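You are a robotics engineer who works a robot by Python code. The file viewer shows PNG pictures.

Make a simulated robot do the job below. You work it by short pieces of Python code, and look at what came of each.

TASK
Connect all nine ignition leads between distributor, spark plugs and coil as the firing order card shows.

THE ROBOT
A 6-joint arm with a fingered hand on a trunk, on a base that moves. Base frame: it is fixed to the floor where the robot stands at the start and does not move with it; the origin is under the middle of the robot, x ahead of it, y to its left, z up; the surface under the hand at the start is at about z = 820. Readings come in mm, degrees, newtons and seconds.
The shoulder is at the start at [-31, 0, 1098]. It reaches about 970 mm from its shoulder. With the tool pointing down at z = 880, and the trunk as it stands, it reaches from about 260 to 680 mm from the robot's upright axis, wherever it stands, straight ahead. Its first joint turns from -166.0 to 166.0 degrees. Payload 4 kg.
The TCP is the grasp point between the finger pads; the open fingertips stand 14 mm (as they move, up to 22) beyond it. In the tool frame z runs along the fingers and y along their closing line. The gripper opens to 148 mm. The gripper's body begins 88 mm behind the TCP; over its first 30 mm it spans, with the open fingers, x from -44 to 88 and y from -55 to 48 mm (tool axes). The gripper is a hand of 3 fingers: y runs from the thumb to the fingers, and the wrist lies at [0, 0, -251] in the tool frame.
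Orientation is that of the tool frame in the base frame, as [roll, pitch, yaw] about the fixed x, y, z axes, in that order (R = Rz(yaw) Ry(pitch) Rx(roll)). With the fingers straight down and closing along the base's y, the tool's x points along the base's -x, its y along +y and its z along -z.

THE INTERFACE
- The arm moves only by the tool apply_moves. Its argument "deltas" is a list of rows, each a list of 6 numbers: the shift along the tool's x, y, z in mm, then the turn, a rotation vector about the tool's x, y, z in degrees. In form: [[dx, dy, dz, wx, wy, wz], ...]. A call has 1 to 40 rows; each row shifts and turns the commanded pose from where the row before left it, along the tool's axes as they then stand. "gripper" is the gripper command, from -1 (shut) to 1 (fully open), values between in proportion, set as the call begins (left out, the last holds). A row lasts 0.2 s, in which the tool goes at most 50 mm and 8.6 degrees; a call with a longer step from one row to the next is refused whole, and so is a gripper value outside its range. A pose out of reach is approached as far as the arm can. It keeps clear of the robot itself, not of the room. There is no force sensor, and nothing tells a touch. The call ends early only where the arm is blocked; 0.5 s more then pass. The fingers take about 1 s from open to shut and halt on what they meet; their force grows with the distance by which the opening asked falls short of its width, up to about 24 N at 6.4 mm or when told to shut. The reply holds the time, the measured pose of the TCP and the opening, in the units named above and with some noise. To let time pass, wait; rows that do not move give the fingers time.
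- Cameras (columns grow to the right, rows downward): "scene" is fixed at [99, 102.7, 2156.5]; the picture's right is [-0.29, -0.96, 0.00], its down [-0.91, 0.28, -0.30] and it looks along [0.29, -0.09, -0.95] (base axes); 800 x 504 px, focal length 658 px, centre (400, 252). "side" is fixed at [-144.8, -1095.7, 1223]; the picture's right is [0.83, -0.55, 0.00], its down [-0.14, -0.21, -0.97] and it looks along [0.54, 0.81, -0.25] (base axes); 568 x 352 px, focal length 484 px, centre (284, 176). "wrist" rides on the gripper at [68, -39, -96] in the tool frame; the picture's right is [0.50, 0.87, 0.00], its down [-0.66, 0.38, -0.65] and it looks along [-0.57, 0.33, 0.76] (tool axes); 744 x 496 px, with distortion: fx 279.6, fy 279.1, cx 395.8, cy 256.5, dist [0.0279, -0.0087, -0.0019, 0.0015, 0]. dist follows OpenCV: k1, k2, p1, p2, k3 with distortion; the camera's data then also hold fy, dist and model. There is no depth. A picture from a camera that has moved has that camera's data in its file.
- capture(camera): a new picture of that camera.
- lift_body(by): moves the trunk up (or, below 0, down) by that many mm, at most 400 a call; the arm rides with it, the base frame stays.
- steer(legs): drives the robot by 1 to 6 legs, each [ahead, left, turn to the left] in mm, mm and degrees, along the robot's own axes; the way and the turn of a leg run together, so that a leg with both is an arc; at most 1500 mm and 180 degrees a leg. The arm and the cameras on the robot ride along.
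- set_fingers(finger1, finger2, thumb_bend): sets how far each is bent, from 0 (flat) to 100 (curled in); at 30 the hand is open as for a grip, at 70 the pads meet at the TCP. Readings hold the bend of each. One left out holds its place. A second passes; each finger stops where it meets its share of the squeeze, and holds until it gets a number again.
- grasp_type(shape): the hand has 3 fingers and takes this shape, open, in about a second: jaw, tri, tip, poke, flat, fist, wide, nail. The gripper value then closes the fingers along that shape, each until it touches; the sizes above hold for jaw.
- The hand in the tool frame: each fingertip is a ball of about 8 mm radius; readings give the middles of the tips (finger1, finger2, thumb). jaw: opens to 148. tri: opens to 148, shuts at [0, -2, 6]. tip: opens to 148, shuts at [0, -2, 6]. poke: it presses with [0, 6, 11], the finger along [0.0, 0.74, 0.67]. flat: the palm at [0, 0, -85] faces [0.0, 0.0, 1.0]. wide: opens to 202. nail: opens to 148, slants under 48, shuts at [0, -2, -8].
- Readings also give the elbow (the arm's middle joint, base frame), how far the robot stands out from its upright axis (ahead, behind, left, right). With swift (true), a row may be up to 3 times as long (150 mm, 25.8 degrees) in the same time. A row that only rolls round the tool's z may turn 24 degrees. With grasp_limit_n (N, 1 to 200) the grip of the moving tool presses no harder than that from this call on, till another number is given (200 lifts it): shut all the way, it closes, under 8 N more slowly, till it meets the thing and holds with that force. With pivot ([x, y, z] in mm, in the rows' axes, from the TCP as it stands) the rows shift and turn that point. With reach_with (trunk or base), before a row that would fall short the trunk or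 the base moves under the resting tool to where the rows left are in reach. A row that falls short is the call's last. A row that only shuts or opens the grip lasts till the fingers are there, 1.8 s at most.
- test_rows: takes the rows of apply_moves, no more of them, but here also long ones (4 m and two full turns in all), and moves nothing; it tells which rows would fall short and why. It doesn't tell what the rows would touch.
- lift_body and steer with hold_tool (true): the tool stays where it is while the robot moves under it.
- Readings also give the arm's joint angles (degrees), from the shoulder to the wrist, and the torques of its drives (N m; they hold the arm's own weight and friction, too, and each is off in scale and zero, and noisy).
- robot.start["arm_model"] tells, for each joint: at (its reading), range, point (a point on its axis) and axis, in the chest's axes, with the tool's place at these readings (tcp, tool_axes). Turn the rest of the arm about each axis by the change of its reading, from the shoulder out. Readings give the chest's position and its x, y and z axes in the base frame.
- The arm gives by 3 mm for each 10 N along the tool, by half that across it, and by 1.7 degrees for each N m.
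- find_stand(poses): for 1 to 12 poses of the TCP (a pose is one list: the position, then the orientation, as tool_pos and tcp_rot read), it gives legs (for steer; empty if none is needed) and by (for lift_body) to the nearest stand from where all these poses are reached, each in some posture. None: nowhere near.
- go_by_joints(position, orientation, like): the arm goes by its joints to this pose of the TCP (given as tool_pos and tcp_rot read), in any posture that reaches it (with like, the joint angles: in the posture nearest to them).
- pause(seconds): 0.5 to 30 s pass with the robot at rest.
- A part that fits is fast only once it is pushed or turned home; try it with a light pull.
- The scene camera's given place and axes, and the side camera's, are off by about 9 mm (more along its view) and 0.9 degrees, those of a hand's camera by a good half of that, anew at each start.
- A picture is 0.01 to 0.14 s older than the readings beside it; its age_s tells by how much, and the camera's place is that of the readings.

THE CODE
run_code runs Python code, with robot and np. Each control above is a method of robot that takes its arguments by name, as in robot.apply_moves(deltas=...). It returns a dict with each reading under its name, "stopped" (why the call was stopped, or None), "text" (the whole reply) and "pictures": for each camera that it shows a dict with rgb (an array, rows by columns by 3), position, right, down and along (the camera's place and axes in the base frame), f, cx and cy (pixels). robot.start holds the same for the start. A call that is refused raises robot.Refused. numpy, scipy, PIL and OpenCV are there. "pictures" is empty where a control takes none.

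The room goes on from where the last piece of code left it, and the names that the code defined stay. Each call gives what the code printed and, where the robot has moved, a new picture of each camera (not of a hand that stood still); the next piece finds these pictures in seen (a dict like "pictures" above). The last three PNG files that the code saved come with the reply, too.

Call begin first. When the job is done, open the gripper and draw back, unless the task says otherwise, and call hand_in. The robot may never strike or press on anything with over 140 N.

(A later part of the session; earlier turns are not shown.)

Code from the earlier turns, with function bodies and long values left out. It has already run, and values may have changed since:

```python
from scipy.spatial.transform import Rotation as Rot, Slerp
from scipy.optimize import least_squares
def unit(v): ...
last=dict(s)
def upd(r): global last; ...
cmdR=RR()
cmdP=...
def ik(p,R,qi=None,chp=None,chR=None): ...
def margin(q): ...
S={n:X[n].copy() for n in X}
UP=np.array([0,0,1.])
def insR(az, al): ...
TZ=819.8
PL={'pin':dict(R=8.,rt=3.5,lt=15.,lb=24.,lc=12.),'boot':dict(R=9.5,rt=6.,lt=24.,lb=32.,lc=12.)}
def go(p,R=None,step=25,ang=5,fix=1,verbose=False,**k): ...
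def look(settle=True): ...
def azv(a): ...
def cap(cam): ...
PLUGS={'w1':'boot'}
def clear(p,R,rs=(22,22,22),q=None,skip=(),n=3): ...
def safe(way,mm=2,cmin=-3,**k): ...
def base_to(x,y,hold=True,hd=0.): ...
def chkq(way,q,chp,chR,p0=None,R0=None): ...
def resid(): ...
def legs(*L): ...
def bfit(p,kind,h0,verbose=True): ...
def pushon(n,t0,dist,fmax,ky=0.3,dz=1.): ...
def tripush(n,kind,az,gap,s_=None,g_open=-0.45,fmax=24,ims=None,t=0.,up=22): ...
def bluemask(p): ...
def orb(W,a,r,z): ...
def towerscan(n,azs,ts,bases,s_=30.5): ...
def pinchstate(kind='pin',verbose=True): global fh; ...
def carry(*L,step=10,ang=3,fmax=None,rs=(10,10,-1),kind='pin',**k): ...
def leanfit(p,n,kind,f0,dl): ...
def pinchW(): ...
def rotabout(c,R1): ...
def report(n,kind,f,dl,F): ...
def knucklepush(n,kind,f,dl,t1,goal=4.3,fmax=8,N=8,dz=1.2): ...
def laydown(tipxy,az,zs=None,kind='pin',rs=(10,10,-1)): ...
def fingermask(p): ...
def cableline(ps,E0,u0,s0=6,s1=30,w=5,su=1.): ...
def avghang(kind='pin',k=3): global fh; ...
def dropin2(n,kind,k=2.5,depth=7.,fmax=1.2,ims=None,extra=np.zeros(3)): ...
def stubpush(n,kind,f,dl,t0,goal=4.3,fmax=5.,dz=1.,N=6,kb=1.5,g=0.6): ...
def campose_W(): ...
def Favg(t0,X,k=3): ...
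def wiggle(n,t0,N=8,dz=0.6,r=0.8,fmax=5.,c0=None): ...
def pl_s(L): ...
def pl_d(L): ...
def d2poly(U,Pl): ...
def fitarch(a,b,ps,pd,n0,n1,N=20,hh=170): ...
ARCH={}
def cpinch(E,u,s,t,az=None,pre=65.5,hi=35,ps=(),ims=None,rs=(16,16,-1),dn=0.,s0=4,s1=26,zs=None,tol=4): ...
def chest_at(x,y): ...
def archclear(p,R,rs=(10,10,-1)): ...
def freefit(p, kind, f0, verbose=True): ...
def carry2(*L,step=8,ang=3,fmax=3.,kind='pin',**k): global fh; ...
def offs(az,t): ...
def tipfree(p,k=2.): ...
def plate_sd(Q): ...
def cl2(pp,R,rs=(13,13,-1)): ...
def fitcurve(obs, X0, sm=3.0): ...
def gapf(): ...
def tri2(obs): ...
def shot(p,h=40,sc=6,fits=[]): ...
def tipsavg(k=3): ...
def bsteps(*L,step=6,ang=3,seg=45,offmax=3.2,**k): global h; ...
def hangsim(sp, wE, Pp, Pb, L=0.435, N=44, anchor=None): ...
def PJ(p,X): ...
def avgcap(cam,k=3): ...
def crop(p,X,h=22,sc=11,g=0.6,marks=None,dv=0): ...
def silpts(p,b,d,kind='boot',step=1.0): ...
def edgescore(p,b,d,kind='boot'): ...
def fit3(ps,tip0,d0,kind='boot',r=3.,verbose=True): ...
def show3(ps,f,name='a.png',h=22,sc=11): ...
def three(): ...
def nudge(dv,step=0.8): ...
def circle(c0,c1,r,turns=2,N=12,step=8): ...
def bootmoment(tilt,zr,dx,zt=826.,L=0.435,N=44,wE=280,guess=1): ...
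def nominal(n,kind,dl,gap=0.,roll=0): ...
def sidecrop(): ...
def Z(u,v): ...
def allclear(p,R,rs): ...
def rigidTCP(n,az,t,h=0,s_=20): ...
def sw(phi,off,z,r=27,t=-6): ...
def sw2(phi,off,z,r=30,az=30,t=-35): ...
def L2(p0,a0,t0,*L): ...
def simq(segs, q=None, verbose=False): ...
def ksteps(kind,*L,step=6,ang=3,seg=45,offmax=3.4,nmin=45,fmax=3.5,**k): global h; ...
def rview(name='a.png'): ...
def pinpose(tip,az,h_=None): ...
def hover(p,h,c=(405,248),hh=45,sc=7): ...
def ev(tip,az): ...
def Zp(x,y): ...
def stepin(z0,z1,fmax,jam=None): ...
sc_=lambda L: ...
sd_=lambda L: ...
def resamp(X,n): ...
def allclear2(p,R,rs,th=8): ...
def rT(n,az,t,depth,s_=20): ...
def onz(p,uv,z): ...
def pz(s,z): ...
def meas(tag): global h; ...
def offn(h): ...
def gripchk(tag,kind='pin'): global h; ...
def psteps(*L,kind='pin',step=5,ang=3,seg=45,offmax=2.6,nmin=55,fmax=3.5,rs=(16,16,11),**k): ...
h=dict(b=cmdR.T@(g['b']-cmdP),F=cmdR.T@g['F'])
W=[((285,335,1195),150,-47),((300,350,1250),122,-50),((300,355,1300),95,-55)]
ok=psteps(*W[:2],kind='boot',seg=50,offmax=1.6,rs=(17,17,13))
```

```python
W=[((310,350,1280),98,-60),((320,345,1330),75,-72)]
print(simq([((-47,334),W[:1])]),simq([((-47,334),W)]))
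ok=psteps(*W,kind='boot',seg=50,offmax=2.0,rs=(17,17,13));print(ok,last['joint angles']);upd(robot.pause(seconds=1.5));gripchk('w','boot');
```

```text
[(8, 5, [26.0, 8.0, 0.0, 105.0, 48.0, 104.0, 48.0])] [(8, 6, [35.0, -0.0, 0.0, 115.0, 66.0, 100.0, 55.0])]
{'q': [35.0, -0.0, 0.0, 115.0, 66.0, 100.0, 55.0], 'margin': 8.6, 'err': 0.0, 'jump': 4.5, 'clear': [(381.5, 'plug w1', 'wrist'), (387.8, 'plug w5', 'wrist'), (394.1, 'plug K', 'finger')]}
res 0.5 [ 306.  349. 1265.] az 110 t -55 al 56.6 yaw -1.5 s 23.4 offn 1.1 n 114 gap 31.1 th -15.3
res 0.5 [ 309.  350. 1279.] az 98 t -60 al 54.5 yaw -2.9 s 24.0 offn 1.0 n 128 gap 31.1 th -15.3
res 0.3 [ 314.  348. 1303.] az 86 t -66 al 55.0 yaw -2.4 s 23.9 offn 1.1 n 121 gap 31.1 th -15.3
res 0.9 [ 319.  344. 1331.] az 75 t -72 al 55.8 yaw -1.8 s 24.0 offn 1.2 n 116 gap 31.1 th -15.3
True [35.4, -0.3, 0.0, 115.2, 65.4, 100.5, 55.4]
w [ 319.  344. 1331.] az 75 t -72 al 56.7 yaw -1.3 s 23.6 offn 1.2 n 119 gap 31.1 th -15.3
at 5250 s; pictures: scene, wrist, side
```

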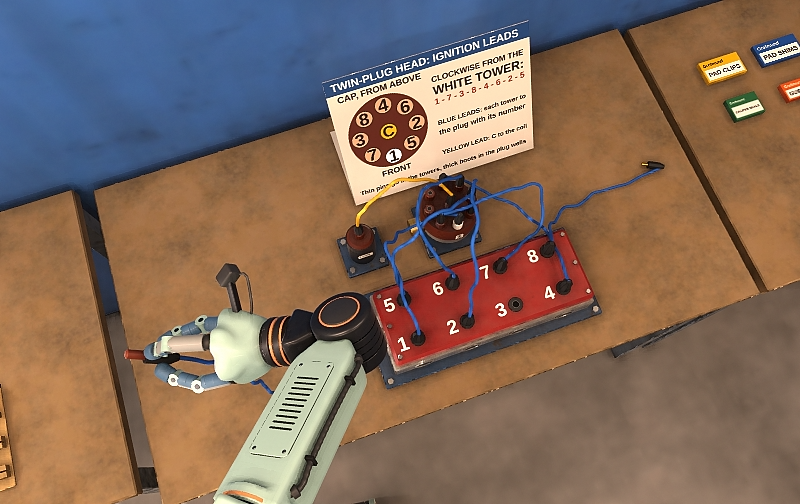

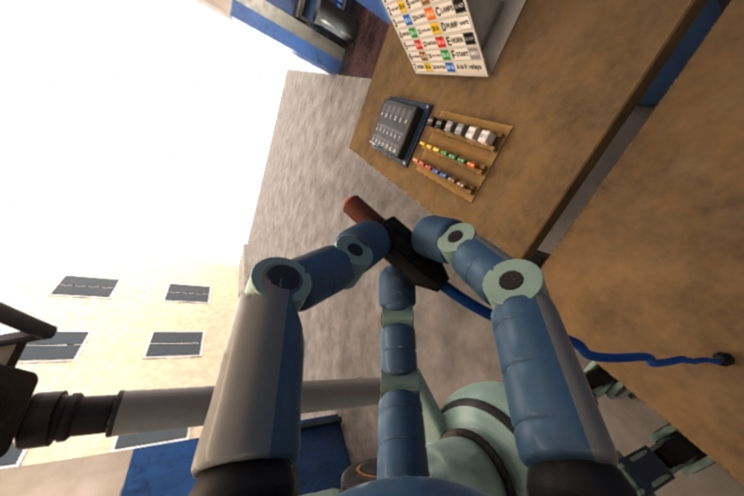

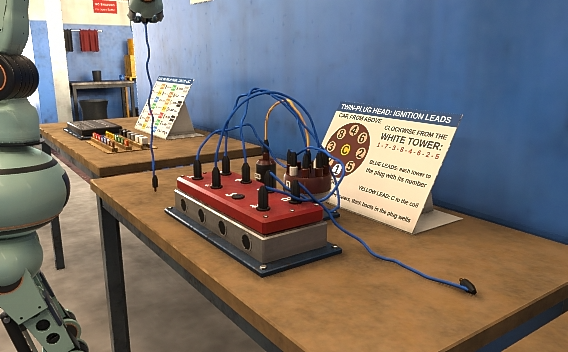

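```python
p2=cap('side');pw=look(False);X,e=tri2([(p2,(155,183)),(pw,(722,359))]);print(X,e,X-cmdP)
for az,t in ((75,-85),(60,-85),(60,-95),(45,-95)):
    print(az,t,simq([((-47,334),[((310,330,1360),az,t)]),((-60,150),[((310,330,1360),az,t)])]))
```

```text
[ 435.28 -112.12 1100.54] [106.12 -75.74 -13.06  30.88] [ 116.26 -456.1  -230.23]
75 -85 [(5, 9, [40.0, 2.0, 0.0, 117.0, 73.0, 110.0, 53.0]), (7, 3, [10.0, -8.0, 0.0, 128.0, 88.0, 85.0, 56.0])]
60 -85 [(14, 7, [43.0, -6.0, 0.0, 127.0, 80.0, 101.0, 54.0]), (9, 4, [7.0, -18.0, 0.0, 138.0, 98.0, 70.0, 56.0])]
60 -95 [(9, 7, [43.0, -2.0, 0.0, 131.0, 86.0, 106.0, 48.0]), (5, 4, [7.0, -14.0, 0.0, 142.0, 109.0, 78.0, 45.0])]
45 -95 [(5, 8, [45.0, -12.0, 0.0, 142.0, 95.0, 96.0, 48.0]), (-3, 5, [-3.0, -24.0, 0.0, 150.0, 128.0, 60.0, 37.0])]
at 5253 s; pictures: none, as the robot has not moved
```

```python
def tri3(obs,X0=None):
    def res(X): return np.concatenate([PJ(p,X)[0]-np.array(u) for p,u in obs])
    r=least_squares(res,cmdP-[0,0,300] if X0 is None else np.array(X0,float));return r.x.round(1),r.fun.round(1)
print(tri3([(p2,(155,183)),(pw,(722,359))]),cmdP)
ok=psteps(((310,330,1365),62,-85),kind='boot',seg=50,offmax=2.0,rs=(17,17,13));print(ok,last['joint angles']);upd(robot.pause(seconds=2));gripchk('w','boot');
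```

```text
(array([293.7, 283.3, 850.1]), array([-1.5, -0.1,  0.4, -0.4])) [ 319.03  343.98 1330.77]
{'q': [43.0, -6.0, 0.0, 125.0, 79.0, 102.0, 55.0], 'margin': 12.8, 'err': 0.0, 'jump': 4.6, 'clear': [(379.6, 'plug w1', 'wrist'), (404.4, 'plug w5', 'wrist'), (415.4, 'plug w2', 'wrist')]}
res 0.6 [ 315.  338. 1347.] az 68 t -78 al 56.7 yaw -1.1 s 23.6 offn 1.2 n 123 gap 31.1 th -15.3
res 0.2 [ 310.  331. 1365.] az 62 t -85 al 56.0 yaw -1.5 s 23.7 offn 1.2 n 114 gap 31.1 th -15.3
True [42.6, -5.6, 0.0, 125.4, 79.1, 102.1, 54.6]
w [ 310.  331. 1365.] az 62 t -85 al 55.1 yaw -1.7 s 23.7 offn 1.2 n 120 gap 31.1 th -15.3
at 5259 s; pictures: scene, wrist, side
```

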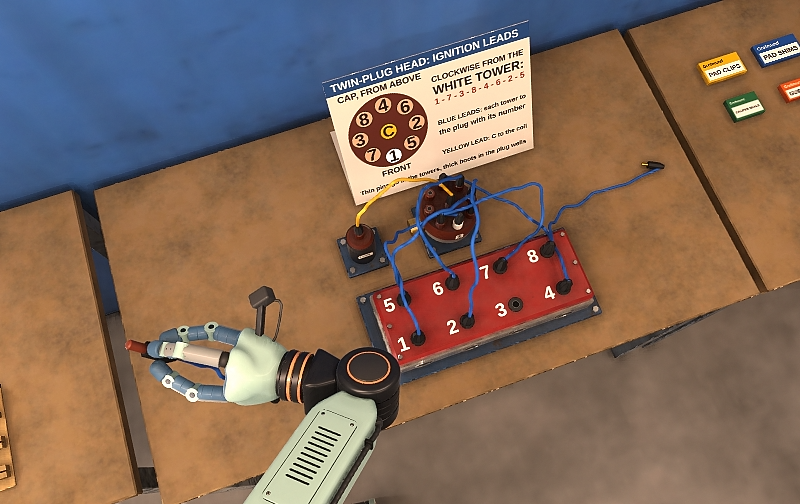

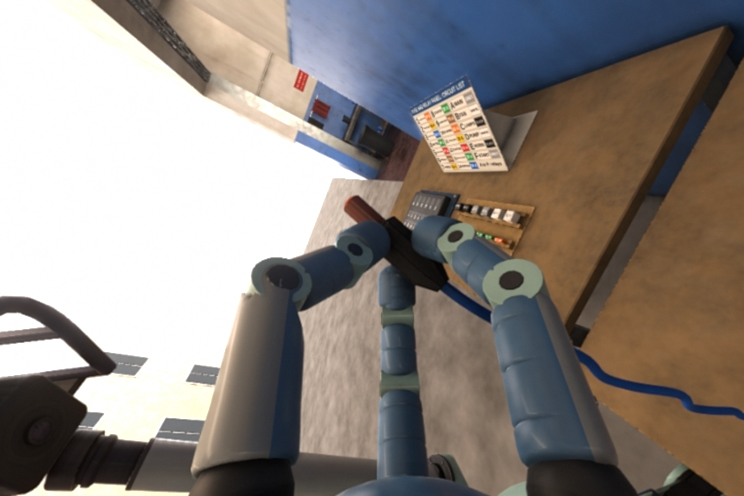

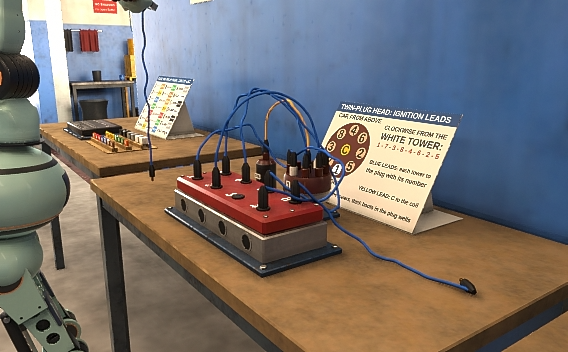

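```python
base_to(-88,250,hold=False);upd(robot.pause(seconds=1));gripchk('a','boot');p2=cap('side')
base_to(-88,-50,hold=False);upd(robot.pause(seconds=1));gripchk('b','boot');
```

```text
base [-83.6, 249.1, 0.1] None []
a [ 272.  258. 1365.] az 64 t -85 al 56.8 yaw -1.0 s 23.7 offn 1.3 n 125 gap 31.1 th -15.3
base [-91.9, -40.7, 0.0] None []
b [ 267.  -37. 1366.] az 64 t -85 al 56.9 yaw -0.8 s 23.7 offn 1.3 n 125 gap 31.1 th -15.3
at 5270 s; pictures: scene, wrist, side
```

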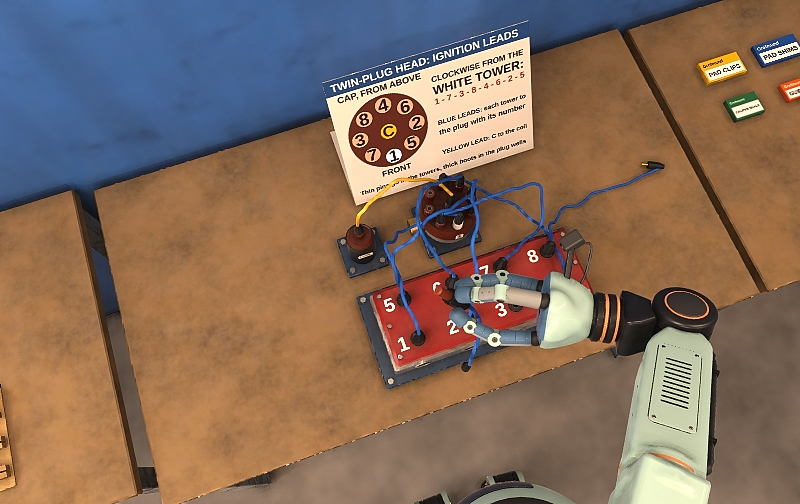

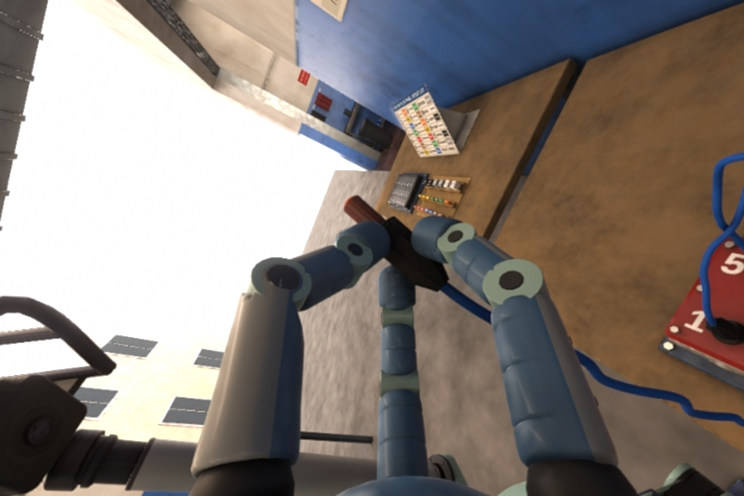

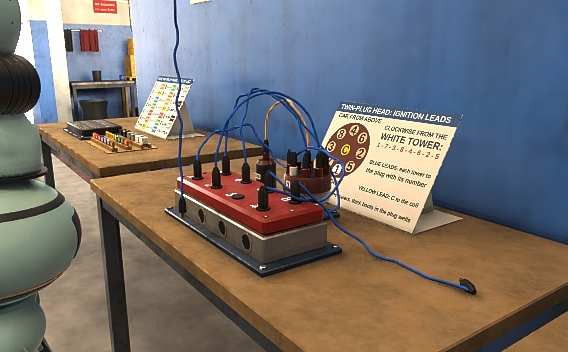

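```python
base_to(-90,-430,hold=False);upd(robot.pause(seconds=1));gripchk('c','boot')
EI_=1.6e6;NS=20;LS=435./NS
def rod(X0,A,tA,B=None,tB=None,tip=None,obs=None,floor=True,kc=8.,wpin=50.,it=60):
    # cable from A (leaving along tA) to B (arriving along tB); or with a pin whose tip is held at 'tip'; or free. Weight 1 per mm.
    n=NS if B is not None else NS+1;L=np.r_[[LS]*NS,50.][:n];wt=np.r_[[LS]*(NS-1),LS/2+wpin*0.6,wpin*0.4][:n]
    def nodes(v):
        X=np.vstack([A,v.reshape(-1,3)])
        return np.vstack([X,B]) if B is not None else (np.vstack([X,tip]) if tip is not None else X)
    def res(v):
        X=nodes(v);E=np.diff(X,axis=0);l=np.linalg.norm(E,axis=1);T=E/l[:,None];k=np.full(n-1,EI_/LS)
        if B is None: k[-1]*=2
        r=[np.sqrt(400.)*(l-L),(np.sqrt(k)[:,None]*np.diff(T,axis=0)).ravel(),np.sqrt(2*wt*(X[1:,2]+500))]
        if tA is not None: r.append(np.sqrt(2*EI_/LS)*(T[0]-tA))
        if tB is not None: r.append(np.sqrt(2*EI_/LS)*(T[-1]-tB))
        if floor: r.append(np.sqrt(100.)*np.minimum(X[1:,2]-TZ-3,0))
        if obs is not None:
            Q=np.vstack([X[:-1]+E*u for u in (0.17,0.5,0.83)])
            for Y,rad in obs:
                d=np.sqrt(((Q[:,None]-Y[None])**2).sum(-1).min(1));r.append(np.sqrt(kc)*np.minimum(d-rad,0))
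        return np.concatenate(r)
    v0=X0[1:n].ravel() if (B is not None or tip is not None) else X0[1:n+1].ravel()
    from scipy.optimize import least_squares as lsq
    s=lsq(res,v0+np.random.randn(len(v0))*0.05,method='lm',max_nfev=it*len(v0),ftol=1e-13,xtol=1e-10)
    X=nodes(s.x);T=np.diff(X,axis=0);T/=np.linalg.norm(T,axis=1)[:,None]
    kA=None if tA is None else 2*(T[0]-tA*(T[0]@tA))/LS;kB=None if tB is None else -2*(T[-1]-tB*(T[-1]@tB))/LS
    return X,kA,kB,T
# calibration: the dangle seen before, and the pin lifted 147 and 267 mm
for nm,A,tilt in (('dangle52',np.array([0,0,1318.]),38),('dangle76',np.array([0,0,1400.]),14),('pin147',np.array([0,0,972.]),11),('pin267',np.array([0,0,1092.]),12)):
    tA=np.array([np.cos(np.radians(tilt)),0,-np.sin(np.radians(tilt))]);d0=unit([1,0,-0.3]) if 'pin' in nm else unit([0.2,0,-1])
    X0=A+np.r_[np.arange(NS+1)*LS,485][:,None]*d0;X0[:,2]=np.maximum(X0[:,2],TZ+4);X,kA,_,T=rod(X0,A,tA);print(nm,X[-1].round(0),'radius %.0f'%(1/np.linalg.norm(kA)))
```

```text
base [-89.1, -441.2, 0.2] None []
c [ 269. -438. 1366.] az 64 t -85 al 56.3 yaw -1.2 s 23.7 offn 1.3 n 124 gap 31.1 th -15.3
dangle52 [ 58.  -0. 832.] radius 68
dangle76 [ 82.   0. 928.] radius 48
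code510:12: RuntimeWarning: invalid value encountered in sqrt
  r=[np.sqrt(400.)*(l-L),(np.sqrt(k)[:,None]*np.diff(T,axis=0)).ravel(),np.sqrt(2*wt*(X[1:,2]+500))]
pin147 [443.   0. 823.] radius 89
pin267 [363.   0. 822.] radius 63
at 5278 s; pictures: scene, wrist, side
```

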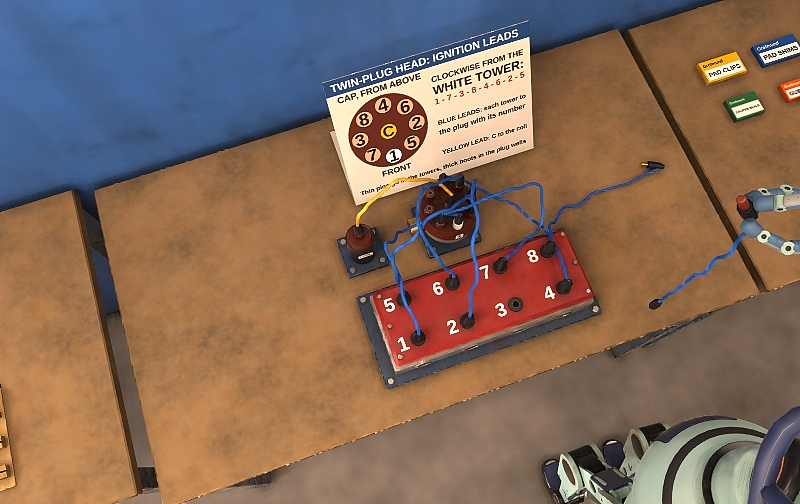

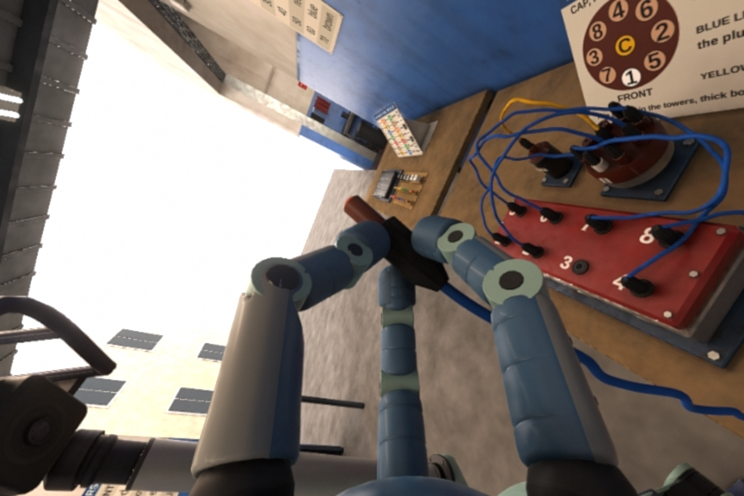

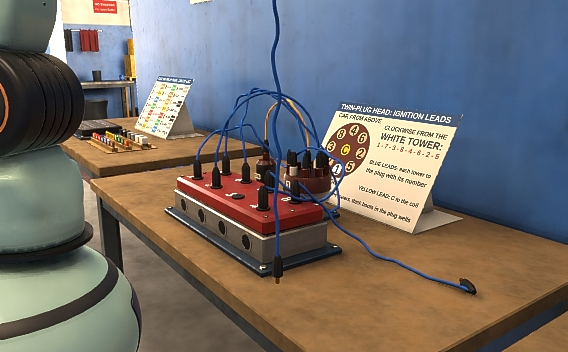

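```python
import warnings;warnings.filterwarnings('ignore')
def plan2d(D,path):
    out=[];X=None
    for (r_,z,el) in path:  # r_: tail's distance from the pin toward the well; el: elevation of the cable where it leaves
        A=np.array([-r_,0,z]);tA=np.array([np.cos(np.radians(el)),0,np.sin(np.radians(el))]);tip=np.array([0,0,TZ+0.])
        if X is None: X=A+(tip-A)*np.linspace(0,1,NS+2)[:,None]+np.sin(np.linspace(0,np.pi,NS+2))[:,None]*[25,0,0]
        else: X=X+(A-X[0])*np.linspace(1,0,NS+2)[:,None]
        X,kA,_,T=rod(X,A,tA,tip=tip,floor=False)
        nrm=np.array([tA[2],0,-tA[0]]);M=-(kA@nrm)*EI_  # moment at the clamp
        print((r_,z,el),'radius %.0f'%(1/(kA@nrm)),'pin tilt from vertical %.0f'%np.degrees(np.arctan2(T[-1][0],-T[-1][2])),'apex %.0f'%X[:,2].max(),'out %.0f'%X[:,0].max())
    return X
X=plan2d(283,[(55,1292,-45),(100,1265,-30),(150,1230,-10),(200,1180,10),(240,1120,35),(270,1060,60),(283,1020,80),(283,996,90),(283,969,90)])
print(X[::2].round(0)[:,[0,2]].tolist())
X=plan2d(330,[(55,1292,-45),(120,1265,-30),(190,1220,-10),(250,1160,15),(300,1090,45),(325,1030,75),(330,996,90),(330,969,90)])
X=plan2d(240,[(55,1292,-45),(100,1265,-30),(150,1230,-10),(200,1160,20),(230,1090,50),(240,1030,75),(240,996,90),(240,969,90)])
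```

```text
(55, 1292, -45) radius 110 pin tilt from vertical -8 apex 1292 out 16
(100, 1265, -30) radius 107 pin tilt from vertical -15 apex 1265 out 26
(150, 1230, -10) radius 71 pin tilt from vertical 18 apex 1230 out 0
(200, 1180, 10) radius 51 pin tilt from vertical 66 apex 1180 out 0
(240, 1120, 35) radius 48 pin tilt from vertical 78 apex 1128 out 0
(270, 1060, 60) radius 51 pin tilt from vertical 85 apex 1083 out 0
(283, 1020, 80) radius 58 pin tilt from vertical 86 apex 1057 out 0
(283, 996, 90) radius 70 pin tilt from vertical 90 apex 1037 out 0
(283, 969, 90) radius 79 pin tilt from vertical 101 apex 1010 out 0
[[-283.0, 969.0], [-272.0, 1004.0], [-249.0, 1008.0], [-226.0, 987.0], [-206.0, 953.0], [-187.0, 914.0], [-164.0, 877.0], [-137.0, 844.0], [-105.0, 821.0], [-71.0, 811.0], [-38.0, 813.0]]
(55, 1292, -45) radius 110 pin tilt from vertical -8 apex 1292 out 16
(120, 1265, -30) radius 82 pin tilt from vertical 24 apex 1265 out 0
(190, 1220, -10) radius 55 pin tilt from vertical 61 apex 1220 out 0
(250, 1160, 15) radius 46 pin tilt from vertical 80 apex 1160 out 0
(300, 1090, 45) radius 41 pin tilt from vertical 93 apex 1101 out 0
(325, 1030, 75) radius 47 pin tilt from vertical 86 apex 1062 out 0
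(330, 996, 90) radius 52 pin tilt from vertical 86 apex 1037 out 0
(330, 969, 90) radius 56 pin tilt from vertical 96 apex 1010 out 0
(55, 1292, -45) radius 110 pin tilt from vertical -8 apex 1292 out 16
(100, 1265, -30) radius 107 pin tilt from vertical -15 apex 1265 out 26
(150, 1230, -10) radius 71 pin tilt from vertical 18 apex 1230 out 0
(200, 1160, 20) radius 54 pin tilt from vertical 54 apex 1163 out 0
(230, 1090, 50) radius 54 pin tilt from vertical 70 apex 1108 out 0
(240, 1030, 75) radius 66 pin tilt from vertical 84 apex 1065 out 0
(240, 996, 90) radius 106 pin tilt from vertical 93 apex 1037 out 0
(240, 969, 90) radius 128 pin tilt from vertical 105 apex 1010 out 0
at 5278 s; pictures: none, as the robot has not moved
```

```python
from scipy.optimize import minimize
from scipy.spatial import cKDTree
def rod(T0,A,tA,B=None,tB=None,tip=None,obs=None,floor=True,kc=8.,wpin=50.,EI=1.4e6,noise=0.003):
    n=NS if B is not None else NS+1;L=np.r_[[LS]*NS,50.][:n];wt=np.r_[[LS]*(NS-1),LS/2+(wpin*0.6 if B is None else 0),wpin*0.4][:n]
    k=np.full(n-1,EI/LS)
    if B is None: k[-1]*=2
    end=B if B is not None else tip;lam=np.zeros(3);ke=30.;info={}
    trees=[] if obs is None else [(nm,cKDTree(Y),Y,rad,kk) for nm,Y,rad,kk in obs]
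    def bend(a,b):
        c=np.clip((a*b).sum(-1),-1,1);th=np.arccos(c);return th*th/2,th/np.maximum(np.sin(th),1e-6)*(th>1e-6)+(th<=1e-6)
    def fg(v):
        e=v.reshape(n,3);l=np.linalg.norm(e,axis=1)[:,None];T=e/l;X=A+np.cumsum(T*L[:,None],0);gX=np.zeros((n,3));gT=np.zeros((n,3))
        E=wt@(X[:,2]-900);gX[:,2]+=wt
        en,s=bend(T[1:],T[:-1]);E+=k@en;gT[1:]-=(k*s)[:,None]*T[:-1];gT[:-1]-=(k*s)[:,None]*T[1:]
        for i,t_ in ((0,tA),(-1,tB)):
            if t_ is not None: en,s=bend(T[i],t_);E+=2*EI/LS*en;gT[i]-=2*EI/LS*s*t_
        if end is not None: d=X[-1]-end;E+=ke/2*d@d+lam@d;gX[-1]+=ke*d+lam;info['F']=ke*d+lam;info['err']=np.linalg.norm(d)
        if floor: d=np.minimum(X[:,2]-TZ-3,0);E+=15*d@d;gX[:,2]+=30*d
        for nm,tr,Y,rad,kk in trees:
            tot=np.zeros(3)
            for u in (0.,0.25,0.5,0.75):
                Q=X-T*L[:,None]*u;d,j=tr.query(Q,distance_upper_bound=np.max(rad));m=np.isfinite(d)
                if m.any():
                    r_=rad if np.isscalar(rad) else rad[j[m]];pen=np.maximum(r_-d[m],0);g=-(kk*pen/d[m])[:,None]*(Q[m]-Y[j[m]]);E+=kk/2*pen@pen;gX[m]+=g;gT[m]-=g*L[m,None]*u;tot+=g.sum(0)
            info[nm]=tot
        gT+=np.cumsum(gX[::-1],0)[::-1]*L[:,None];g=(gT-T*(gT*T).sum(1)[:,None])/l
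        return E/1e4,g.ravel()/1e4
    v=(T0[:n]+np.random.randn(n,3)*noise).ravel()
    for it in range(3 if end is not None else 1):
        s=minimize(fg,v,jac=True,method='L-BFGS-B',options=dict(maxiter=1500,ftol=1e-12,gtol=1e-5,maxcor=30));T=s.x.reshape(n,3);T=T/np.linalg.norm(T,axis=1)[:,None];v=T.ravel();fg(v)
        if end is not None: lam=info['F'].copy()
    X=np.vstack([A,A+np.cumsum(T*L[:,None],0)])
    kA=None if tA is None else 2*(T[0]-tA*(T[0]@tA))/LS;kB=None if tB is None else -2*(T[-1]-tB*(T[-1]@tB))/LS
    return X,T,kA,kB,info
for nm,A,tilt in (('dangle52',np.array([0,0,1318.]),38),('dangle76',np.array([0,0,1400.]),14),('pin147',np.array([0,0,972.]),11),('pin267',np.array([0,0,1092.]),12)):
    tA=np.array([np.cos(np.radians(tilt)),0,-np.sin(np.radians(tilt))]);X,T,kA,_,_=rod(np.tile(tA,(NS+1,1)),A,tA);print(nm,X[-1].round(0),'radius %.0f'%(1/np.linalg.norm(kA)))
def plan2d(path):
    T=None
    for (r_,z,el) in path:
        A=np.array([-r_,0,z]);tA=np.array([np.cos(np.radians(el)),0,np.sin(np.radians(el))]);tip=np.array([0,0,TZ+3.])
        if T is None: T=np.array([unit(tA*(1-u)+np.array([-0.2,0,-1])*u) for u in np.linspace(0,1,NS+1)**0.4])
        X,T,kA,_,inf=rod(T,A,tA,tip=tip,noise=0)
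        nrm=np.array([tA[2],0,-tA[0]])
        print((r_,z,el),'radius %.0f'%(1/(kA@nrm)),'pin tilt %.0f'%np.degrees(np.arctan2(T[-1][0],-T[-1][2])),'apex %.0f'%X[:,2].max(),'out %.0f'%X[:,0].max(),'F',inf['F'].round(0))
    return X
for D_ in (240,283):
    X=plan2d([(55,1292,-45),(90,1265,-30),(120,1230,-10),(150,1180,15),(190,1120,40),(D_-20,1060,65),(D_,1020,82),(D_,996,90),(D_,969,90)]);print(X[::2].round(0)[:,[0,2]].tolist())
```

```text
dangle52 [ 53.   0. 844.] radius 65
dangle76 [ 75.   0. 938.] radius 46
pin147 [439.   0. 822.] radius 83
pin267 [354.   0. 820.] radius 60
(55, 1292, -45) radius 107 pin tilt -8 apex 1292 out 16 F [  -5.    0. -184.]
(90, 1265, -30) radius 101 pin tilt -21 apex 1265 out 38 F [ -18.    0. -226.]
(120, 1230, -10) radius 81 pin tilt -28 apex 1230 out 50 F [ -25.    0. -233.]
(150, 1180, 15) radius 67 pin tilt -35 apex 1182 out 59 F [ -28.    0. -237.]
(190, 1120, 40) radius 62 pin tilt -34 apex 1136 out 54 F [ -17.    0. -249.]
(220, 1060, 65) radius 64 pin tilt -26 apex 1103 out 39 F [   8.    0. -254.]
(240, 1020, 82) radius 71 pin tilt -14 apex 1087 out 18 F [  38.    0. -251.]
(240, 996, 90) radius 77 pin tilt -11 apex 1077 out 14 F [  46.    0. -246.]
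(240, 969, 90) radius 87 pin tilt -14 apex 1060 out 19 F [  50.    0. -250.]
[[-240.0, 969.0], [-229.0, 1011.0], [-199.0, 1042.0], [-159.0, 1058.0], [-116.0, 1059.0], [-74.0, 1048.0], [-36.0, 1026.0], [-6.0, 995.0], [13.0, 956.0], [19.0, 913.0], [12.0, 870.0]]
(55, 1292, -45) radius 107 pin tilt -8 apex 1292 out 16 F [  -5.    0. -184.]
(90, 1265, -30) radius 101 pin tilt -21 apex 1265 out 38 F [ -18.    0. -226.]
(120, 1230, -10) radius 81 pin tilt -28 apex 1230 out 50 F [ -25.    0. -233.]
(150, 1180, 15) radius 67 pin tilt -35 apex 1182 out 59 F [ -28.    0. -237.]
(190, 1120, 40) radius 62 pin tilt -34 apex 1136 out 54 F [ -17.    0. -249.]
(263, 1060, 65) radius 71 pin tilt -6 apex 1106 out 7 F [  50.    0. -262.]
(283, 1020, 82) radius 81 pin tilt 10 apex 1090 out 0 F [  84.    0. -252.]
(283, 996, 90) radius 89 pin tilt 13 apex 1079 out 0 F [  92.    0. -244.]
(283, 969, 90) radius 103 pin tilt 10 apex 1063 out 0 F [  94.    0. -244.]
[[-283.0, 969.0], [-273.0, 1011.0], [-245.0, 1044.0], [-205.0, 1061.0], [-162.0, 1061.0], [-121.0, 1047.0], [-85.0, 1023.0], [-55.0, 991.0], [-33.0, 954.0], [-18.0, 913.0], [-8.0, 871.0]]
at 5278 s; pictures: none, as the robot has not moved
```

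```python
def plan3d(path,lat=3,T=None):
    for (r_,z,el) in path:
        A=np.array([-r_,0,z]);tA=unit([np.cos(np.radians(el)),np.sin(np.radians(lat)),np.sin(np.radians(el))]);tip=np.array([0,0,TZ+3.])
        if T is None: T=np.array([unit(tA*(1-u)+np.array([-0.2,0,-1])*u) for u in np.linspace(0,1,NS+1)**0.4])
        X,T,kA,_,inf=rod(T,A,tA,tip=tip,noise=0.003)
        print((r_,z,el),'radius %.0f'%(1/np.linalg.norm(kA)),'pin dir',T[-1].round(2),'apex %.0f'%X[:,2].max(),'side %.0f'%np.abs(X[:,1]).max(),'F',inf['F'].round(0))
    return X,T
X,T=plan3d([(55,1292,-45),(100,1265,-30),(145,1225,-10),(190,1175,15),(230,1115,40),(263,1060,65),(283,1020,82),(283,996,90),(283,969,90)])
```

```text
(55, 1292, -45) radius 106 pin dir [-0.14 -0.06 -0.99] apex 1292 side 7 F [  -4.   -3. -183.]
(100, 1265, -30) radius 86 pin dir [ 0.   -0.47 -0.88] apex 1265 side 54 F [   9.  -35. -227.]
(145, 1225, -10) radius 55 pin dir [ 0.59 -0.58 -0.57] apex 1225 side 69 F [  62.  -47. -215.]
(190, 1175, 15) radius 45 pin dir [ 0.73 -0.6  -0.32] apex 1176 side 77 F [  81.  -49. -198.]
(230, 1115, 40) radius 40 pin dir [ 0.77 -0.63 -0.1 ] apex 1124 side 88 F [  84.  -48. -176.]
(263, 1060, 65) radius 38 pin dir [ 0.78 -0.62 -0.02] apex 1084 side 95 F [  66.  -31. -150.]
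(283, 1020, 82) radius 38 pin dir [ 0.8 -0.6  0. ] apex 1055 side 101 F [  39.   -9. -118.]
(283, 996, 90) radius 38 pin dir [ 0.79 -0.61  0.01] apex 1035 side 109 F [ 22.   4. -95.]
(283, 969, 90) radius 41 pin dir [ 0.74 -0.67  0.03] apex 1010 side 120 F [ 31.   3. -66.]
at 5278 s; pictures: none, as the robot has not moved
```

```python
def Rplug(azp,e,rho,al):
    # plug points along azimuth azp at elevation e (nose up +); hand rolled by rho about the plug's axis
    R=insR(azp,-(90-al)-e);d=azv(azp)*np.cos(np.radians(e))+UP*np.sin(np.radians(e));return Rot.from_rotvec(d*np.radians(rho)).as_matrix()@R
def tailT(h,kind): return h['b']-h['d']*(PL[kind]['lb']+PL[kind]['lc'])
def pathR(L,kind,n=3):
    # L: (tail position, azp, e, rho)
    out=[];tl=tailT(h,kind)
    for a,b in zip(L[:-1],L[1:]):
        for u in np.arange(1,n+1)/n:
            X=np.array(a[0])*(1-u)+np.array(b[0])*u;R=Rplug(*[a[i]*(1-u)+b[i]*u for i in (1,2,3)],h['al']);out.append((X-R@tl,R))
    return out
def simw(segs,q=None):
    q=np.array(last['joint angles'] if q is None else q,float);p=cmdP.copy();R=cmdR.copy();c0=np.array(last['chest position']);out=[]
    for (x,y),way in segs:
        c1,cR_=chest_at(x,y);m0=999;j0=0
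        for f_ in np.linspace(0,1,13)[1:]:
            q2,e=ik(p,R,q,c0+(c1-c0)*f_,cR_);j0=max(j0,np.abs(q2-q).max());q=q2;m0=min(m0,margin(q)-(99 if e>1 else 0))
        c=chkq(way,q,c1,cR_,p0=p,R0=R);q=np.array(c['q']);p,R=way[-1];c0=c1
        out.append((round(min(m0,c['margin']-(99 if c['err']>1 else 0))),round(max(j0,c['jump'])),np.array(c['q']).astype(int).tolist()))
    return out
tl0=cmdP+cmdR@tailT(h,'boot');print(tl0,h['al'])
P3=np.array([430,-585,0.]);u3=unit(S['w3']*[1,1,0]-P3);azp=np.degrees(np.arctan2(u3[1],u3[0]));print(azp,np.linalg.norm(S['w3']*[1,1,0]-P3))
def at(r_,z): return P3+u3*r_+[0,0,z]
LA=[(tl0,64,51,0),(P3+azv(75)*38+[0,0,1335],75,50,0),(P3+azv(80)*42+[0,0,1305],80,48,0),(at(150,1265),90,42,0),(at(250,1190),azp,35,0),(at(320,1110),azp,25,0)]
LB=[LA[-1],(at(335,1100),azp,15,-45),(at(345,1090),azp,5,-90),(at(370,1070),azp,-35,-90),(at(395,1035),azp,-70,-90),(at(402,1010),azp,-90,-88),(at(402,972),azp,-90,-88)]
wA=pathR(LA,'boot');wB=pathR(LB,'boot')
for b in ((-89,-441),(-89,-560),(-60,-620)): print(b,simw([(b,wA)]))
for b in ((-150,-560),(-220,-560),(-150,-650),(-220,-441),(-300,-441),(-100,-700)): print(b,simw([((-89,-560),wA),(b,wB[:6]),(b,wB[6:])]))
```

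```text
[ 266.06 -438.85 1340.1 ] 56.34196200120081
105.30418010103043 401.9031833384935
(-89, -441) [(3, 11, [3, 26, 0, 104, 55, 81, 44])]
(-89, -560) [(12, 9, [-11, 27, 0, 102, 63, 72, 50])]
(-60, -620) [(6, 8, [-18, 25, 0, 105, 67, 66, 52])]
(-150, -560) [(12, 9, [-11, 27, 0, 102, 63, 72, 50]), (9, 32, [-24, 38, 0, 134, 155, 88, -85]), (-65, 19, [-50, 41, 0, 122, 226, 47, -195])]
(-220, -560) [(12, 9, [-11, 27, 0, 102, 63, 72, 50]), (14, 32, [-20, 40, 0, 123, 150, 81, -81]), (-62, 21, [-43, 43, 0, 112, 223, 41, -200])]
(-150, -650) [(12, 9, [-11, 27, 0, 102, 63, 72, 50]), (-3, 36, [-36, 40, 0, 126, 167, 82, -86]), (-81, 21, [-57, 46, 0, 107, 241, 44, -208])]
(-220, -441) [(12, 9, [-11, 27, 0, 102, 63, 72, 50]), (20, 29, [-3, 39, 0, 127, 134, 86, -79]), (-40, 18, [-30, 38, 0, 126, 201, 46, -187])]
(-300, -441) [(12, 9, [-11, 27, 0, 102, 63, 72, 50]), (15, 31, [-2, 44, 0, 112, 132, 78, -71]), (-37, 20, [-25, 43, 0, 113, 199, 36, -190])]
(-100, -700) [(12, 9, [-11, 27, 0, 102, 63, 72, 50]), (-13, 40, [-46, 40, 0, 127, 177, 83, -88]), (-91, 21, [-65, 48, 0, 103, 251, 46, -213])]
at 5278 s; pictures: none, as the robot has not moved
```

```python
for b1,b2 in (((-220,-350),(-220,-200)),((-220,-300),(-220,-100)),((-220,-250),(-220,-250)),((-150,-300),(-150,-100)),((-250,-300),(-250,0)),((-200,-200),(-200,-200)),((-280,-200),(-280,-200))):
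    print(b1,b2,simw([((-89,-560),wA),(b1,wB[:6]),(b2,wB[6:])]))
```

```text
(-220, -350) (-220, -200) [(12, 9, [-11, 27, 0, 102, 63, 72, 50]), (19, 27, [11, 39, 0, 126, 121, 88, -76]), (-5, 16, [7, 36, 0, 136, 158, 52, -177])]
(-220, -300) (-220, -100) [(12, 9, [-11, 27, 0, 102, 63, 72, 50]), (14, 25, [18, 40, 0, 124, 114, 89, -74]), (0, 16, [23, 37, 0, 131, 139, 51, -172])]
(-220, -250) (-220, -250) [(12, 9, [-11, 27, 0, 102, 63, 72, 50]), (9, 24, [24, 41, 0, 120, 108, 90, -71]), (-7, 17, [-1, 36, 0, 136, 167, 52, -179])]
(-150, -300) (-150, -100) [(12, 9, [-11, 27, 0, 102, 63, 72, 50]), (12, 25, [21, 37, 0, 135, 110, 93, -82]), (-7, 16, [28, 35, 0, 142, 138, 58, -179])]
(-250, -300) (-250, 0) [(12, 9, [-11, 27, 0, 102, 63, 72, 50]), (11, 25, [16, 42, 0, 118, 115, 87, -70]), (12, 15, [34, 42, 0, 117, 121, 47, -160])]
(-200, -200) (-200, -200) [(12, 9, [-11, 27, 0, 102, 63, 72, 50]), (6, 23, [31, 42, 0, 119, 101, 92, -70]), (-7, 16, [8, 35, 0, 139, 158, 55, -179])]
(-280, -200) (-280, -200) [(12, 9, [-11, 27, 0, 102, 63, 72, 50]), (-108, 28, [26, 134, 0, -81, 86, 75, 37]), (-104, 9, [6, 144, 0, -101, 17, 78, -14])]
at 5278 s; pictures: none, as the robot has not moved
```

```python
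def dense(X,ds=2.):
    X=np.array(X,float);s=np.r_[0,np.cumsum(np.linalg.norm(np.diff(X,axis=0),axis=1))];u=np.arange(0,s[-1],ds);return np.stack([np.interp(u,s,X[:,i]) for i in range(3)],1)
gx,gy=np.meshgrid(np.arange(292,432,4.),np.arange(-343,-60,4.));gz=np.arange(830,911,4.)
headpts=np.vstack([np.c_[gx.ravel(),gy.ravel(),np.full(gx.size,910.6)]]+[np.c_[gx[0],np.full(gx.shape[1],-343),np.full(gx.shape[1],z)] for z in gz])
def obsall(extra={},kk=6.):
    o=[('head',headpts,13.,10.)]
    o.append(('plugs',np.vstack([dense([S[n],S[n]+[0,0,36 if k=='boot' else 29]]) for n,k in PLUGS.items()]),11.5,10.))
    for k,X in list(ARCH.items())+list(extra.items()): o.append((k,dense(X),7.,kk))
    return o
OBS=obsall()
def simboot(L,pinned,T=None,n=2):
    tl=tailT(h,'boot');nT=unit([0,h['d'][2],-h['d'][1]]);log=[]
    for i,(p_,R) in enumerate(pathR(L,'boot',n)):
        A=p_+R@tl;tA=-R@h['d']
        if T is None: T=np.array([unit(tA*(1-u)+np.array([0,0,-1])*u) for u in np.linspace(0,1,NS+1)**0.4])
        X,T,kA,_,inf=rod(T,A,tA,tip=(P3+[0,0,TZ+4]) if pinned else None,obs=OBS)
        kt=R.T@kA;log.append('%d/%d'%(1/(kt@nT),1/(kt[0]+1e-9)))
    print(' '.join(log),'| tip',X[-1].round(),'dir',T[-1].round(2));return X,T
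Xa,Ta=simboot(LA[1:],True)
def LBf(r1,r2,r3,r4): return [LA[-1],(at(345,1085),azp,5,r1),(at(370,1060),azp,-30,r2),(at(395,1030),azp,-65,r3),(at(402,1005),azp,-90,r4),(at(402,975),azp,-90,r4)]
for rr in ((0,-20,-50,-70),(-30,-55,-70,-70),(-60,-70,-70,-70)):
    for pinned in (True,False): print(rr,pinned,end=' ');Xb,Tb=simboot(LBf(*rr),pinned,Ta)
```

```text
44/-1646 66/-2577 93/-570 79/-970 71/-1661 69/-6046 66/-6295 65/-10241 | tip [ 430. -585.  824.] dir [ 0.25 -0.97  0.04]
(0, -20, -50, -70) True 59/-56853 54/15122 48/-290 44/-126 45/-67 52/-45 62/-37 82/-30 90/-34 95/-36 | tip [ 430. -585.  824.] dir [ 0.25 -0.96 -0.09]
(0, -20, -50, -70) False 61/-11125 55/-30766 47/-278 44/-125 46/-68 54/-48 66/-42 64/-44 69/-43 80/-42 | tip [ 472. -559.  819.] dir [ 0.37 -0.93 -0.05]
(-30, -55, -70, -70) True 60/-226 62/-108 63/-70 71/-51 80/-42 98/-36 91/-34 82/-30 90/-34 95/-36 | tip [ 430. -585.  824.] dir [ 0.25 -0.96 -0.09]
(-30, -55, -70, -70) False 63/-231 63/-109 63/-69 71/-50 81/-43 102/-39 96/-38 64/-44 69/-43 77/-42 | tip [ 486. -553.  819.] dir [ 0.42 -0.9  -0.06]
(-60, -70, -70, -70) True 67/-117 107/-62 111/-52 120/-44 108/-40 98/-36 91/-34 82/-30 90/-34 95/-36 | tip [ 430. -585.  824.] dir [ 0.25 -0.96 -0.09]
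(-60, -70, -70, -70) False 70/-120 109/-63 110/-51 119/-44 109/-40 102/-39 96/-38 64/-44 69/-42 80/-42 | tip [ 472. -559.  819.] dir [ 0.37 -0.93 -0.05]
at 5278 s; pictures: none, as the robot has not moved
```

```python
LB=LBf(-35,-60,-72,-72);wB=pathR(LB,'boot');res_=[]
for b1 in ((-150,-400),(-200,-330),(-150,-280)):
  for b2 in ((-150,-200),(-220,-150),(-220,-50),(-150,-50),(-200,50),(-260,-100)):
    r=simw([((-89,-560),wA),(b1,wB[:6]),(b2,wB[6:])]);res_.append((min(r[1][0],r[2][0]),b1,b2,r[1:]))
for r in sorted(res_,reverse=True)[:6]: print(r)
for p_,R in wB[2::3]: print(p_.round(),clear(p_,R,(17,17,13),n=2),allclear2(p_,R,(17,17,13),25))
```

```text
(3, (-150, -280), (-200, 50), [(7, 32, [7, 12, 0, 140, 115, 36, -74]), (3, 23, [37, 38, 0, 127, 139, 48, -169])])
(3, (-150, -400), (-200, 50), [(9, 38, [-14, 13, 0, 138, 145, 28, -86]), (3, 23, [37, 38, 0, 127, 139, 48, -169])])
(3, (-200, -330), (-200, 50), [(16, 34, [-2, 17, 0, 131, 121, 30, -72]), (3, 23, [37, 38, 0, 127, 139, 48, -169])])
(-3, (-150, -280), (-220, -50), [(7, 32, [7, 12, 0, 140, 115, 36, -74]), (-3, 24, [22, 36, 0, 133, 158, 50, -175])])
(-3, (-150, -400), (-220, -50), [(9, 38, [-14, 13, 0, 138, 145, 28, -86]), (-3, 24, [22, 36, 0, 133, 158, 50, -175])])
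(-3, (-200, -330), (-220, -50), [(16, 34, [-2, 17, 0, 131, 121, 30, -72]), (-3, 24, [22, 36, 0, 133, 158, 50, -175])])
[ 327. -235. 1100.] [(100.7, 'plug w4', 'finger'), (128.9, 'plug w7', 'finger')] 
[ 315. -209. 1058.] [(76.1, 'plug w4', 'finger'), (97.8, 'plug w7', 'finger')] 
[ 309. -193. 1014.] [(69.0, 'plug w4', 'finger'), (70.8, 'head', 'finger')] 
[ 309. -194.  984.] [(35.8, 'head', 'finger'), (59.2, 'plug w2', 'finger')] 
[ 309. -194.  954.] [(6.0, 'head', 'finger'), (48.8, 'plug w2', 'finger')]
at 5278 s; pictures: none, as the robot has not moved
```

```python
res_=[]
for bx in (-200,-280,-350):
  for by in (-450,-560,-660,-740):
    r=simw([((-89,-560),wA),((bx,by),wB)]);res_.append((r[1][0]-max(0,r[1][1]-25),(bx,by),r[1]))
for r in sorted(res_,reverse=True)[:6]: print(r)
```

```text
(11, (-280, -660), (23, 37, [-51, 59, 0, 74, 90, -44, -57]))
(7, (-200, -740), (44, 62, [-61, 62, 0, 67, 99, -52, -60]))
(-90, (-200, -450), (-72, 43, [-41, 40, 0, 122, 233, 48, -196]))
(-90, (-350, -740), (-90, 25, [-23, 73, 0, 11, 48, 73, 91]))
(-91, (-280, -450), (-72, 44, [-34, 44, 0, 110, 233, 41, -204]))
(-98, (-350, -660), (-98, 24, [-17, 76, 0, 3, 50, 82, 90]))
at 5278 s; pictures: none, as the robot has not moved
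```

```python
def qtrace(segs):
    q=np.array(last['joint angles'],float);p=cmdP.copy();R=cmdR.copy();c0=np.array(last['chest position']);out=[]
    for (x,y),way in segs:
        c1,cR_=chest_at(x,y)
        for f_ in np.linspace(0,1,9)[1:]: q,e=ik(p,R,q,c0+(c1-c0)*f_,cR_);out.append(np.r_[q,e])
        for p1,R1 in way:
            w=Rot.from_matrix(R.T@R1).as_rotvec()
            for u in (0.25,.5,.75,1): q,e=ik(p+(p1-p)*u,R@Rot.from_rotvec(w*u).as_matrix(),q,c1,cR_);out.append(np.r_[q,e])
            p,R=p1,R1
        c0=c1
    Q=np.array(out);return dict(m=round(min(margin(x[:7]) for x in Q)),q6=round(np.abs(Q[:,5]).min()),err=round(Q[:,7].max()),end=Q[-1,:7].round().astype(int).tolist()),Q
for rr in ((-35,-60,-72,-72),(-20,-45,-65,-72),(-25,-40,-55,-65)):
    wB=pathR(LBf(*rr),'boot');simboot(LBf(*rr),True,Ta)
    for b1,b2 in (((-240,-660),(-200,-660)),((-280,-660),(-200,-660)),((-300,-600),(-200,-660)),((-200,-740),(-150,-740))):
        print('  ',b1,b2,qtrace([((-89,-560),wA),(b1,wB[:9]),(b2,wB[9:])])[0])
```

```text
61/-195 65/-94 69/-64 82/-48 91/-41 108/-36 101/-33 91/-30 99/-33 106/-36 | tip [ 430. -585.  824.] dir [ 0.26 -0.96 -0.09]
   (-240, -660) (-200, -660) {'m': -106, 'q6': 3, 'err': 0, 'end': [-57, 54, 0, 88, 268, 49, -226]}
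   (-280, -660) (-200, -660) {'m': 12, 'q6': 1, 'err': 0, 'end': [-57, 54, 0, 88, 88, -49, -46]}
   (-300, -600) (-200, -660) {'m': -76, 'q6': 72, 'err': 1, 'end': [-57, 125, 0, -63, -49, 81, 51]}
   (-200, -740) (-150, -740) {'m': -14, 'q6': 2, 'err': 0, 'end': [-65, 60, 0, 75, -81, 54, 126]}
59/-337 57/-160 56/-89 58/-59 64/-46 79/-37 85/-34 91/-30 99/-33 106/-36 | tip [ 430. -585.  824.] dir [ 0.26 -0.96 -0.09]
   (-240, -660) (-200, -660) {'m': 12, 'q6': 17, 'err': 0, 'end': [-57, 54, 0, 88, -92, 49, 134]}
   (-280, -660) (-200, -660) {'m': 12, 'q6': 20, 'err': 0, 'end': [-57, 54, 0, 88, -92, 49, 134]}
   (-300, -600) (-200, -660) {'m': -71, 'q6': 72, 'err': 1, 'end': [-57, 125, 0, -63, -49, 81, 51]}
   (-200, -740) (-150, -740) {'m': 12, 'q6': 23, 'err': 0, 'end': [-65, 60, 0, 75, -81, 54, 126]}
60/-271 59/-129 56/-89 54/-65 55/-51 58/-42 62/-37 66/-32 73/-35 77/-38 | tip [ 430. -585.  824.] dir [ 0.25 -0.96 -0.09]
   (-240, -660) (-200, -660) {'m': 12, 'q6': 24, 'err': 0, 'end': [-58, 56, 0, 81, -84, 54, 130]}
   (-280, -660) (-200, -660) {'m': 12, 'q6': 28, 'err': 0, 'end': [-58, 56, 0, 81, -84, 54, 130]}
   (-300, -600) (-200, -660) {'m': -62, 'q6': 72, 'err': 1, 'end': [-58, 122, 0, -57, -54, 84, 58]}
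   (-200, -740) (-150, -740) {'m': 12, 'q6': 26, 'err': 0, 'end': [-66, 63, 0, 66, -74, 61, 122]}
at 5278 s; pictures: none, as the robot has not moved
```

```python
def wsteps(way,kind,step=5,ang=2.5,seg=45,offmax=2.2,nmin=55,fmax=3.5,rs=(17,17,13),yawmax=14,**k):
    print(safe(way,rs=rs,**k))
    for p1,R1 in way:
        p0,R0=cmdP.copy(),cmdR.copy();w=Rot.from_matrix(R1@R0.T).as_rotvec();N=max(1,int(np.ceil(max(np.linalg.norm(p1-p0)/seg,np.degrees(np.linalg.norm(w))/16))))
        for i in range(1,N+1):
            go(p0+(p1-p0)*i/N,Rot.from_rotvec(w*i/N).as_matrix()@R0,step=step,ang=ang,fix=0);r=resid();gripchk('res %.1f'%r,kind)
            if h['n']<nmin or offn(h)>offmax or r>fmax or abs(h['yaw'])>yawmax: print('stop');return False
    return True
base_to(-89,-540);gripchk('base','boot')
tl0=cmdP+cmdR@tailT(h,'boot');LA[0]=(tl0,64,51,0)
ok=wsteps(pathR(LA[:2],'boot',2),'boot',seg=60);upd(robot.pause(seconds=1.5));ok=ok and wsteps(pathR(LA[1:4],'boot',2),'boot',seg=60)
```

```text
base [-87.9, -541.1, -0.0] None []
base [ 269. -438. 1366.] az 64 t -85 al 56.9 yaw -0.9 s 23.6 offn 1.4 n 124 gap 31.1 th -15.3
{'q': [28.0, 23.0, 0.0, 86.0, 80.0, 100.0, 66.0], 'margin': 14.9, 'err': 0.0, 'jump': 5.9, 'clear': [(393.3, 'wall', 'cam'), (396.0, 'plug w4', 'finger'), (411.4, 'plug w8', 'finger')]}
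res 0.4 [ 312. -464. 1363.] az 66 t -84 al 55.7 yaw -1.6 s 23.7 offn 1.4 n 118 gap 31.1 th -15.3
res 0.5 [ 355. -493. 1364.] az 69 t -84 al 57.0 yaw -0.9 s 23.6 offn 1.5 n 124 gap 31.1 th -15.3
res 0.6 [ 400. -520. 1362.] az 72 t -83 al 57.0 yaw -1.0 s 23.6 offn 1.5 n 124 gap 31.1 th -15.3
res 0.5 [ 443. -547. 1361.] az 75 t -83 al 56.9 yaw -1.0 s 23.5 offn 1.5 n 121 gap 31.1 th -15.3
{'q': [16.0, 20.0, 0.0, 96.0, 70.0, 96.0, 57.0], 'margin': 12.8, 'err': 0.0, 'jump': 2.2, 'clear': [(321.5, 'plug w8', 'finger'), (323.8, 'plug w4', 'finger'), (360.0, 'head', 'finger')]}
res 0.4 [ 442. -543. 1346.] az 78 t -82 al 56.4 yaw -1.4 s 23.7 offn 1.5 n 120 gap 31.1 th -15.3
res 0.3 [ 440. -541. 1331.] az 80 t -81 al 56.7 yaw -1.2 s 23.6 offn 1.5 n 122 gap 31.1 th -15.3
res 0.2 [ 429. -514. 1320.] az 82 t -80 al 57.0 yaw -1.1 s 23.7 offn 1.9 n 124 gap 31.1 th -15.3
res 0.4 [ 416. -489. 1310.] az 85 t -78 al 55.2 yaw -2.3 s 23.8 offn 1.6 n 117 gap 31.1 th -15.3
res 0.3 [ 404. -462. 1301.] az 88 t -76 al 55.4 yaw -2.1 s 23.8 offn 1.6 n 122 gap 31.1 th -15.3
res 0.1 [ 393. -434. 1292.] az 90 t -75 al 55.3 yaw -2.2 s 23.8 offn 1.5 n 124 gap 31.1 th -15.3
at 5308 s; pictures: scene, wrist, side
```

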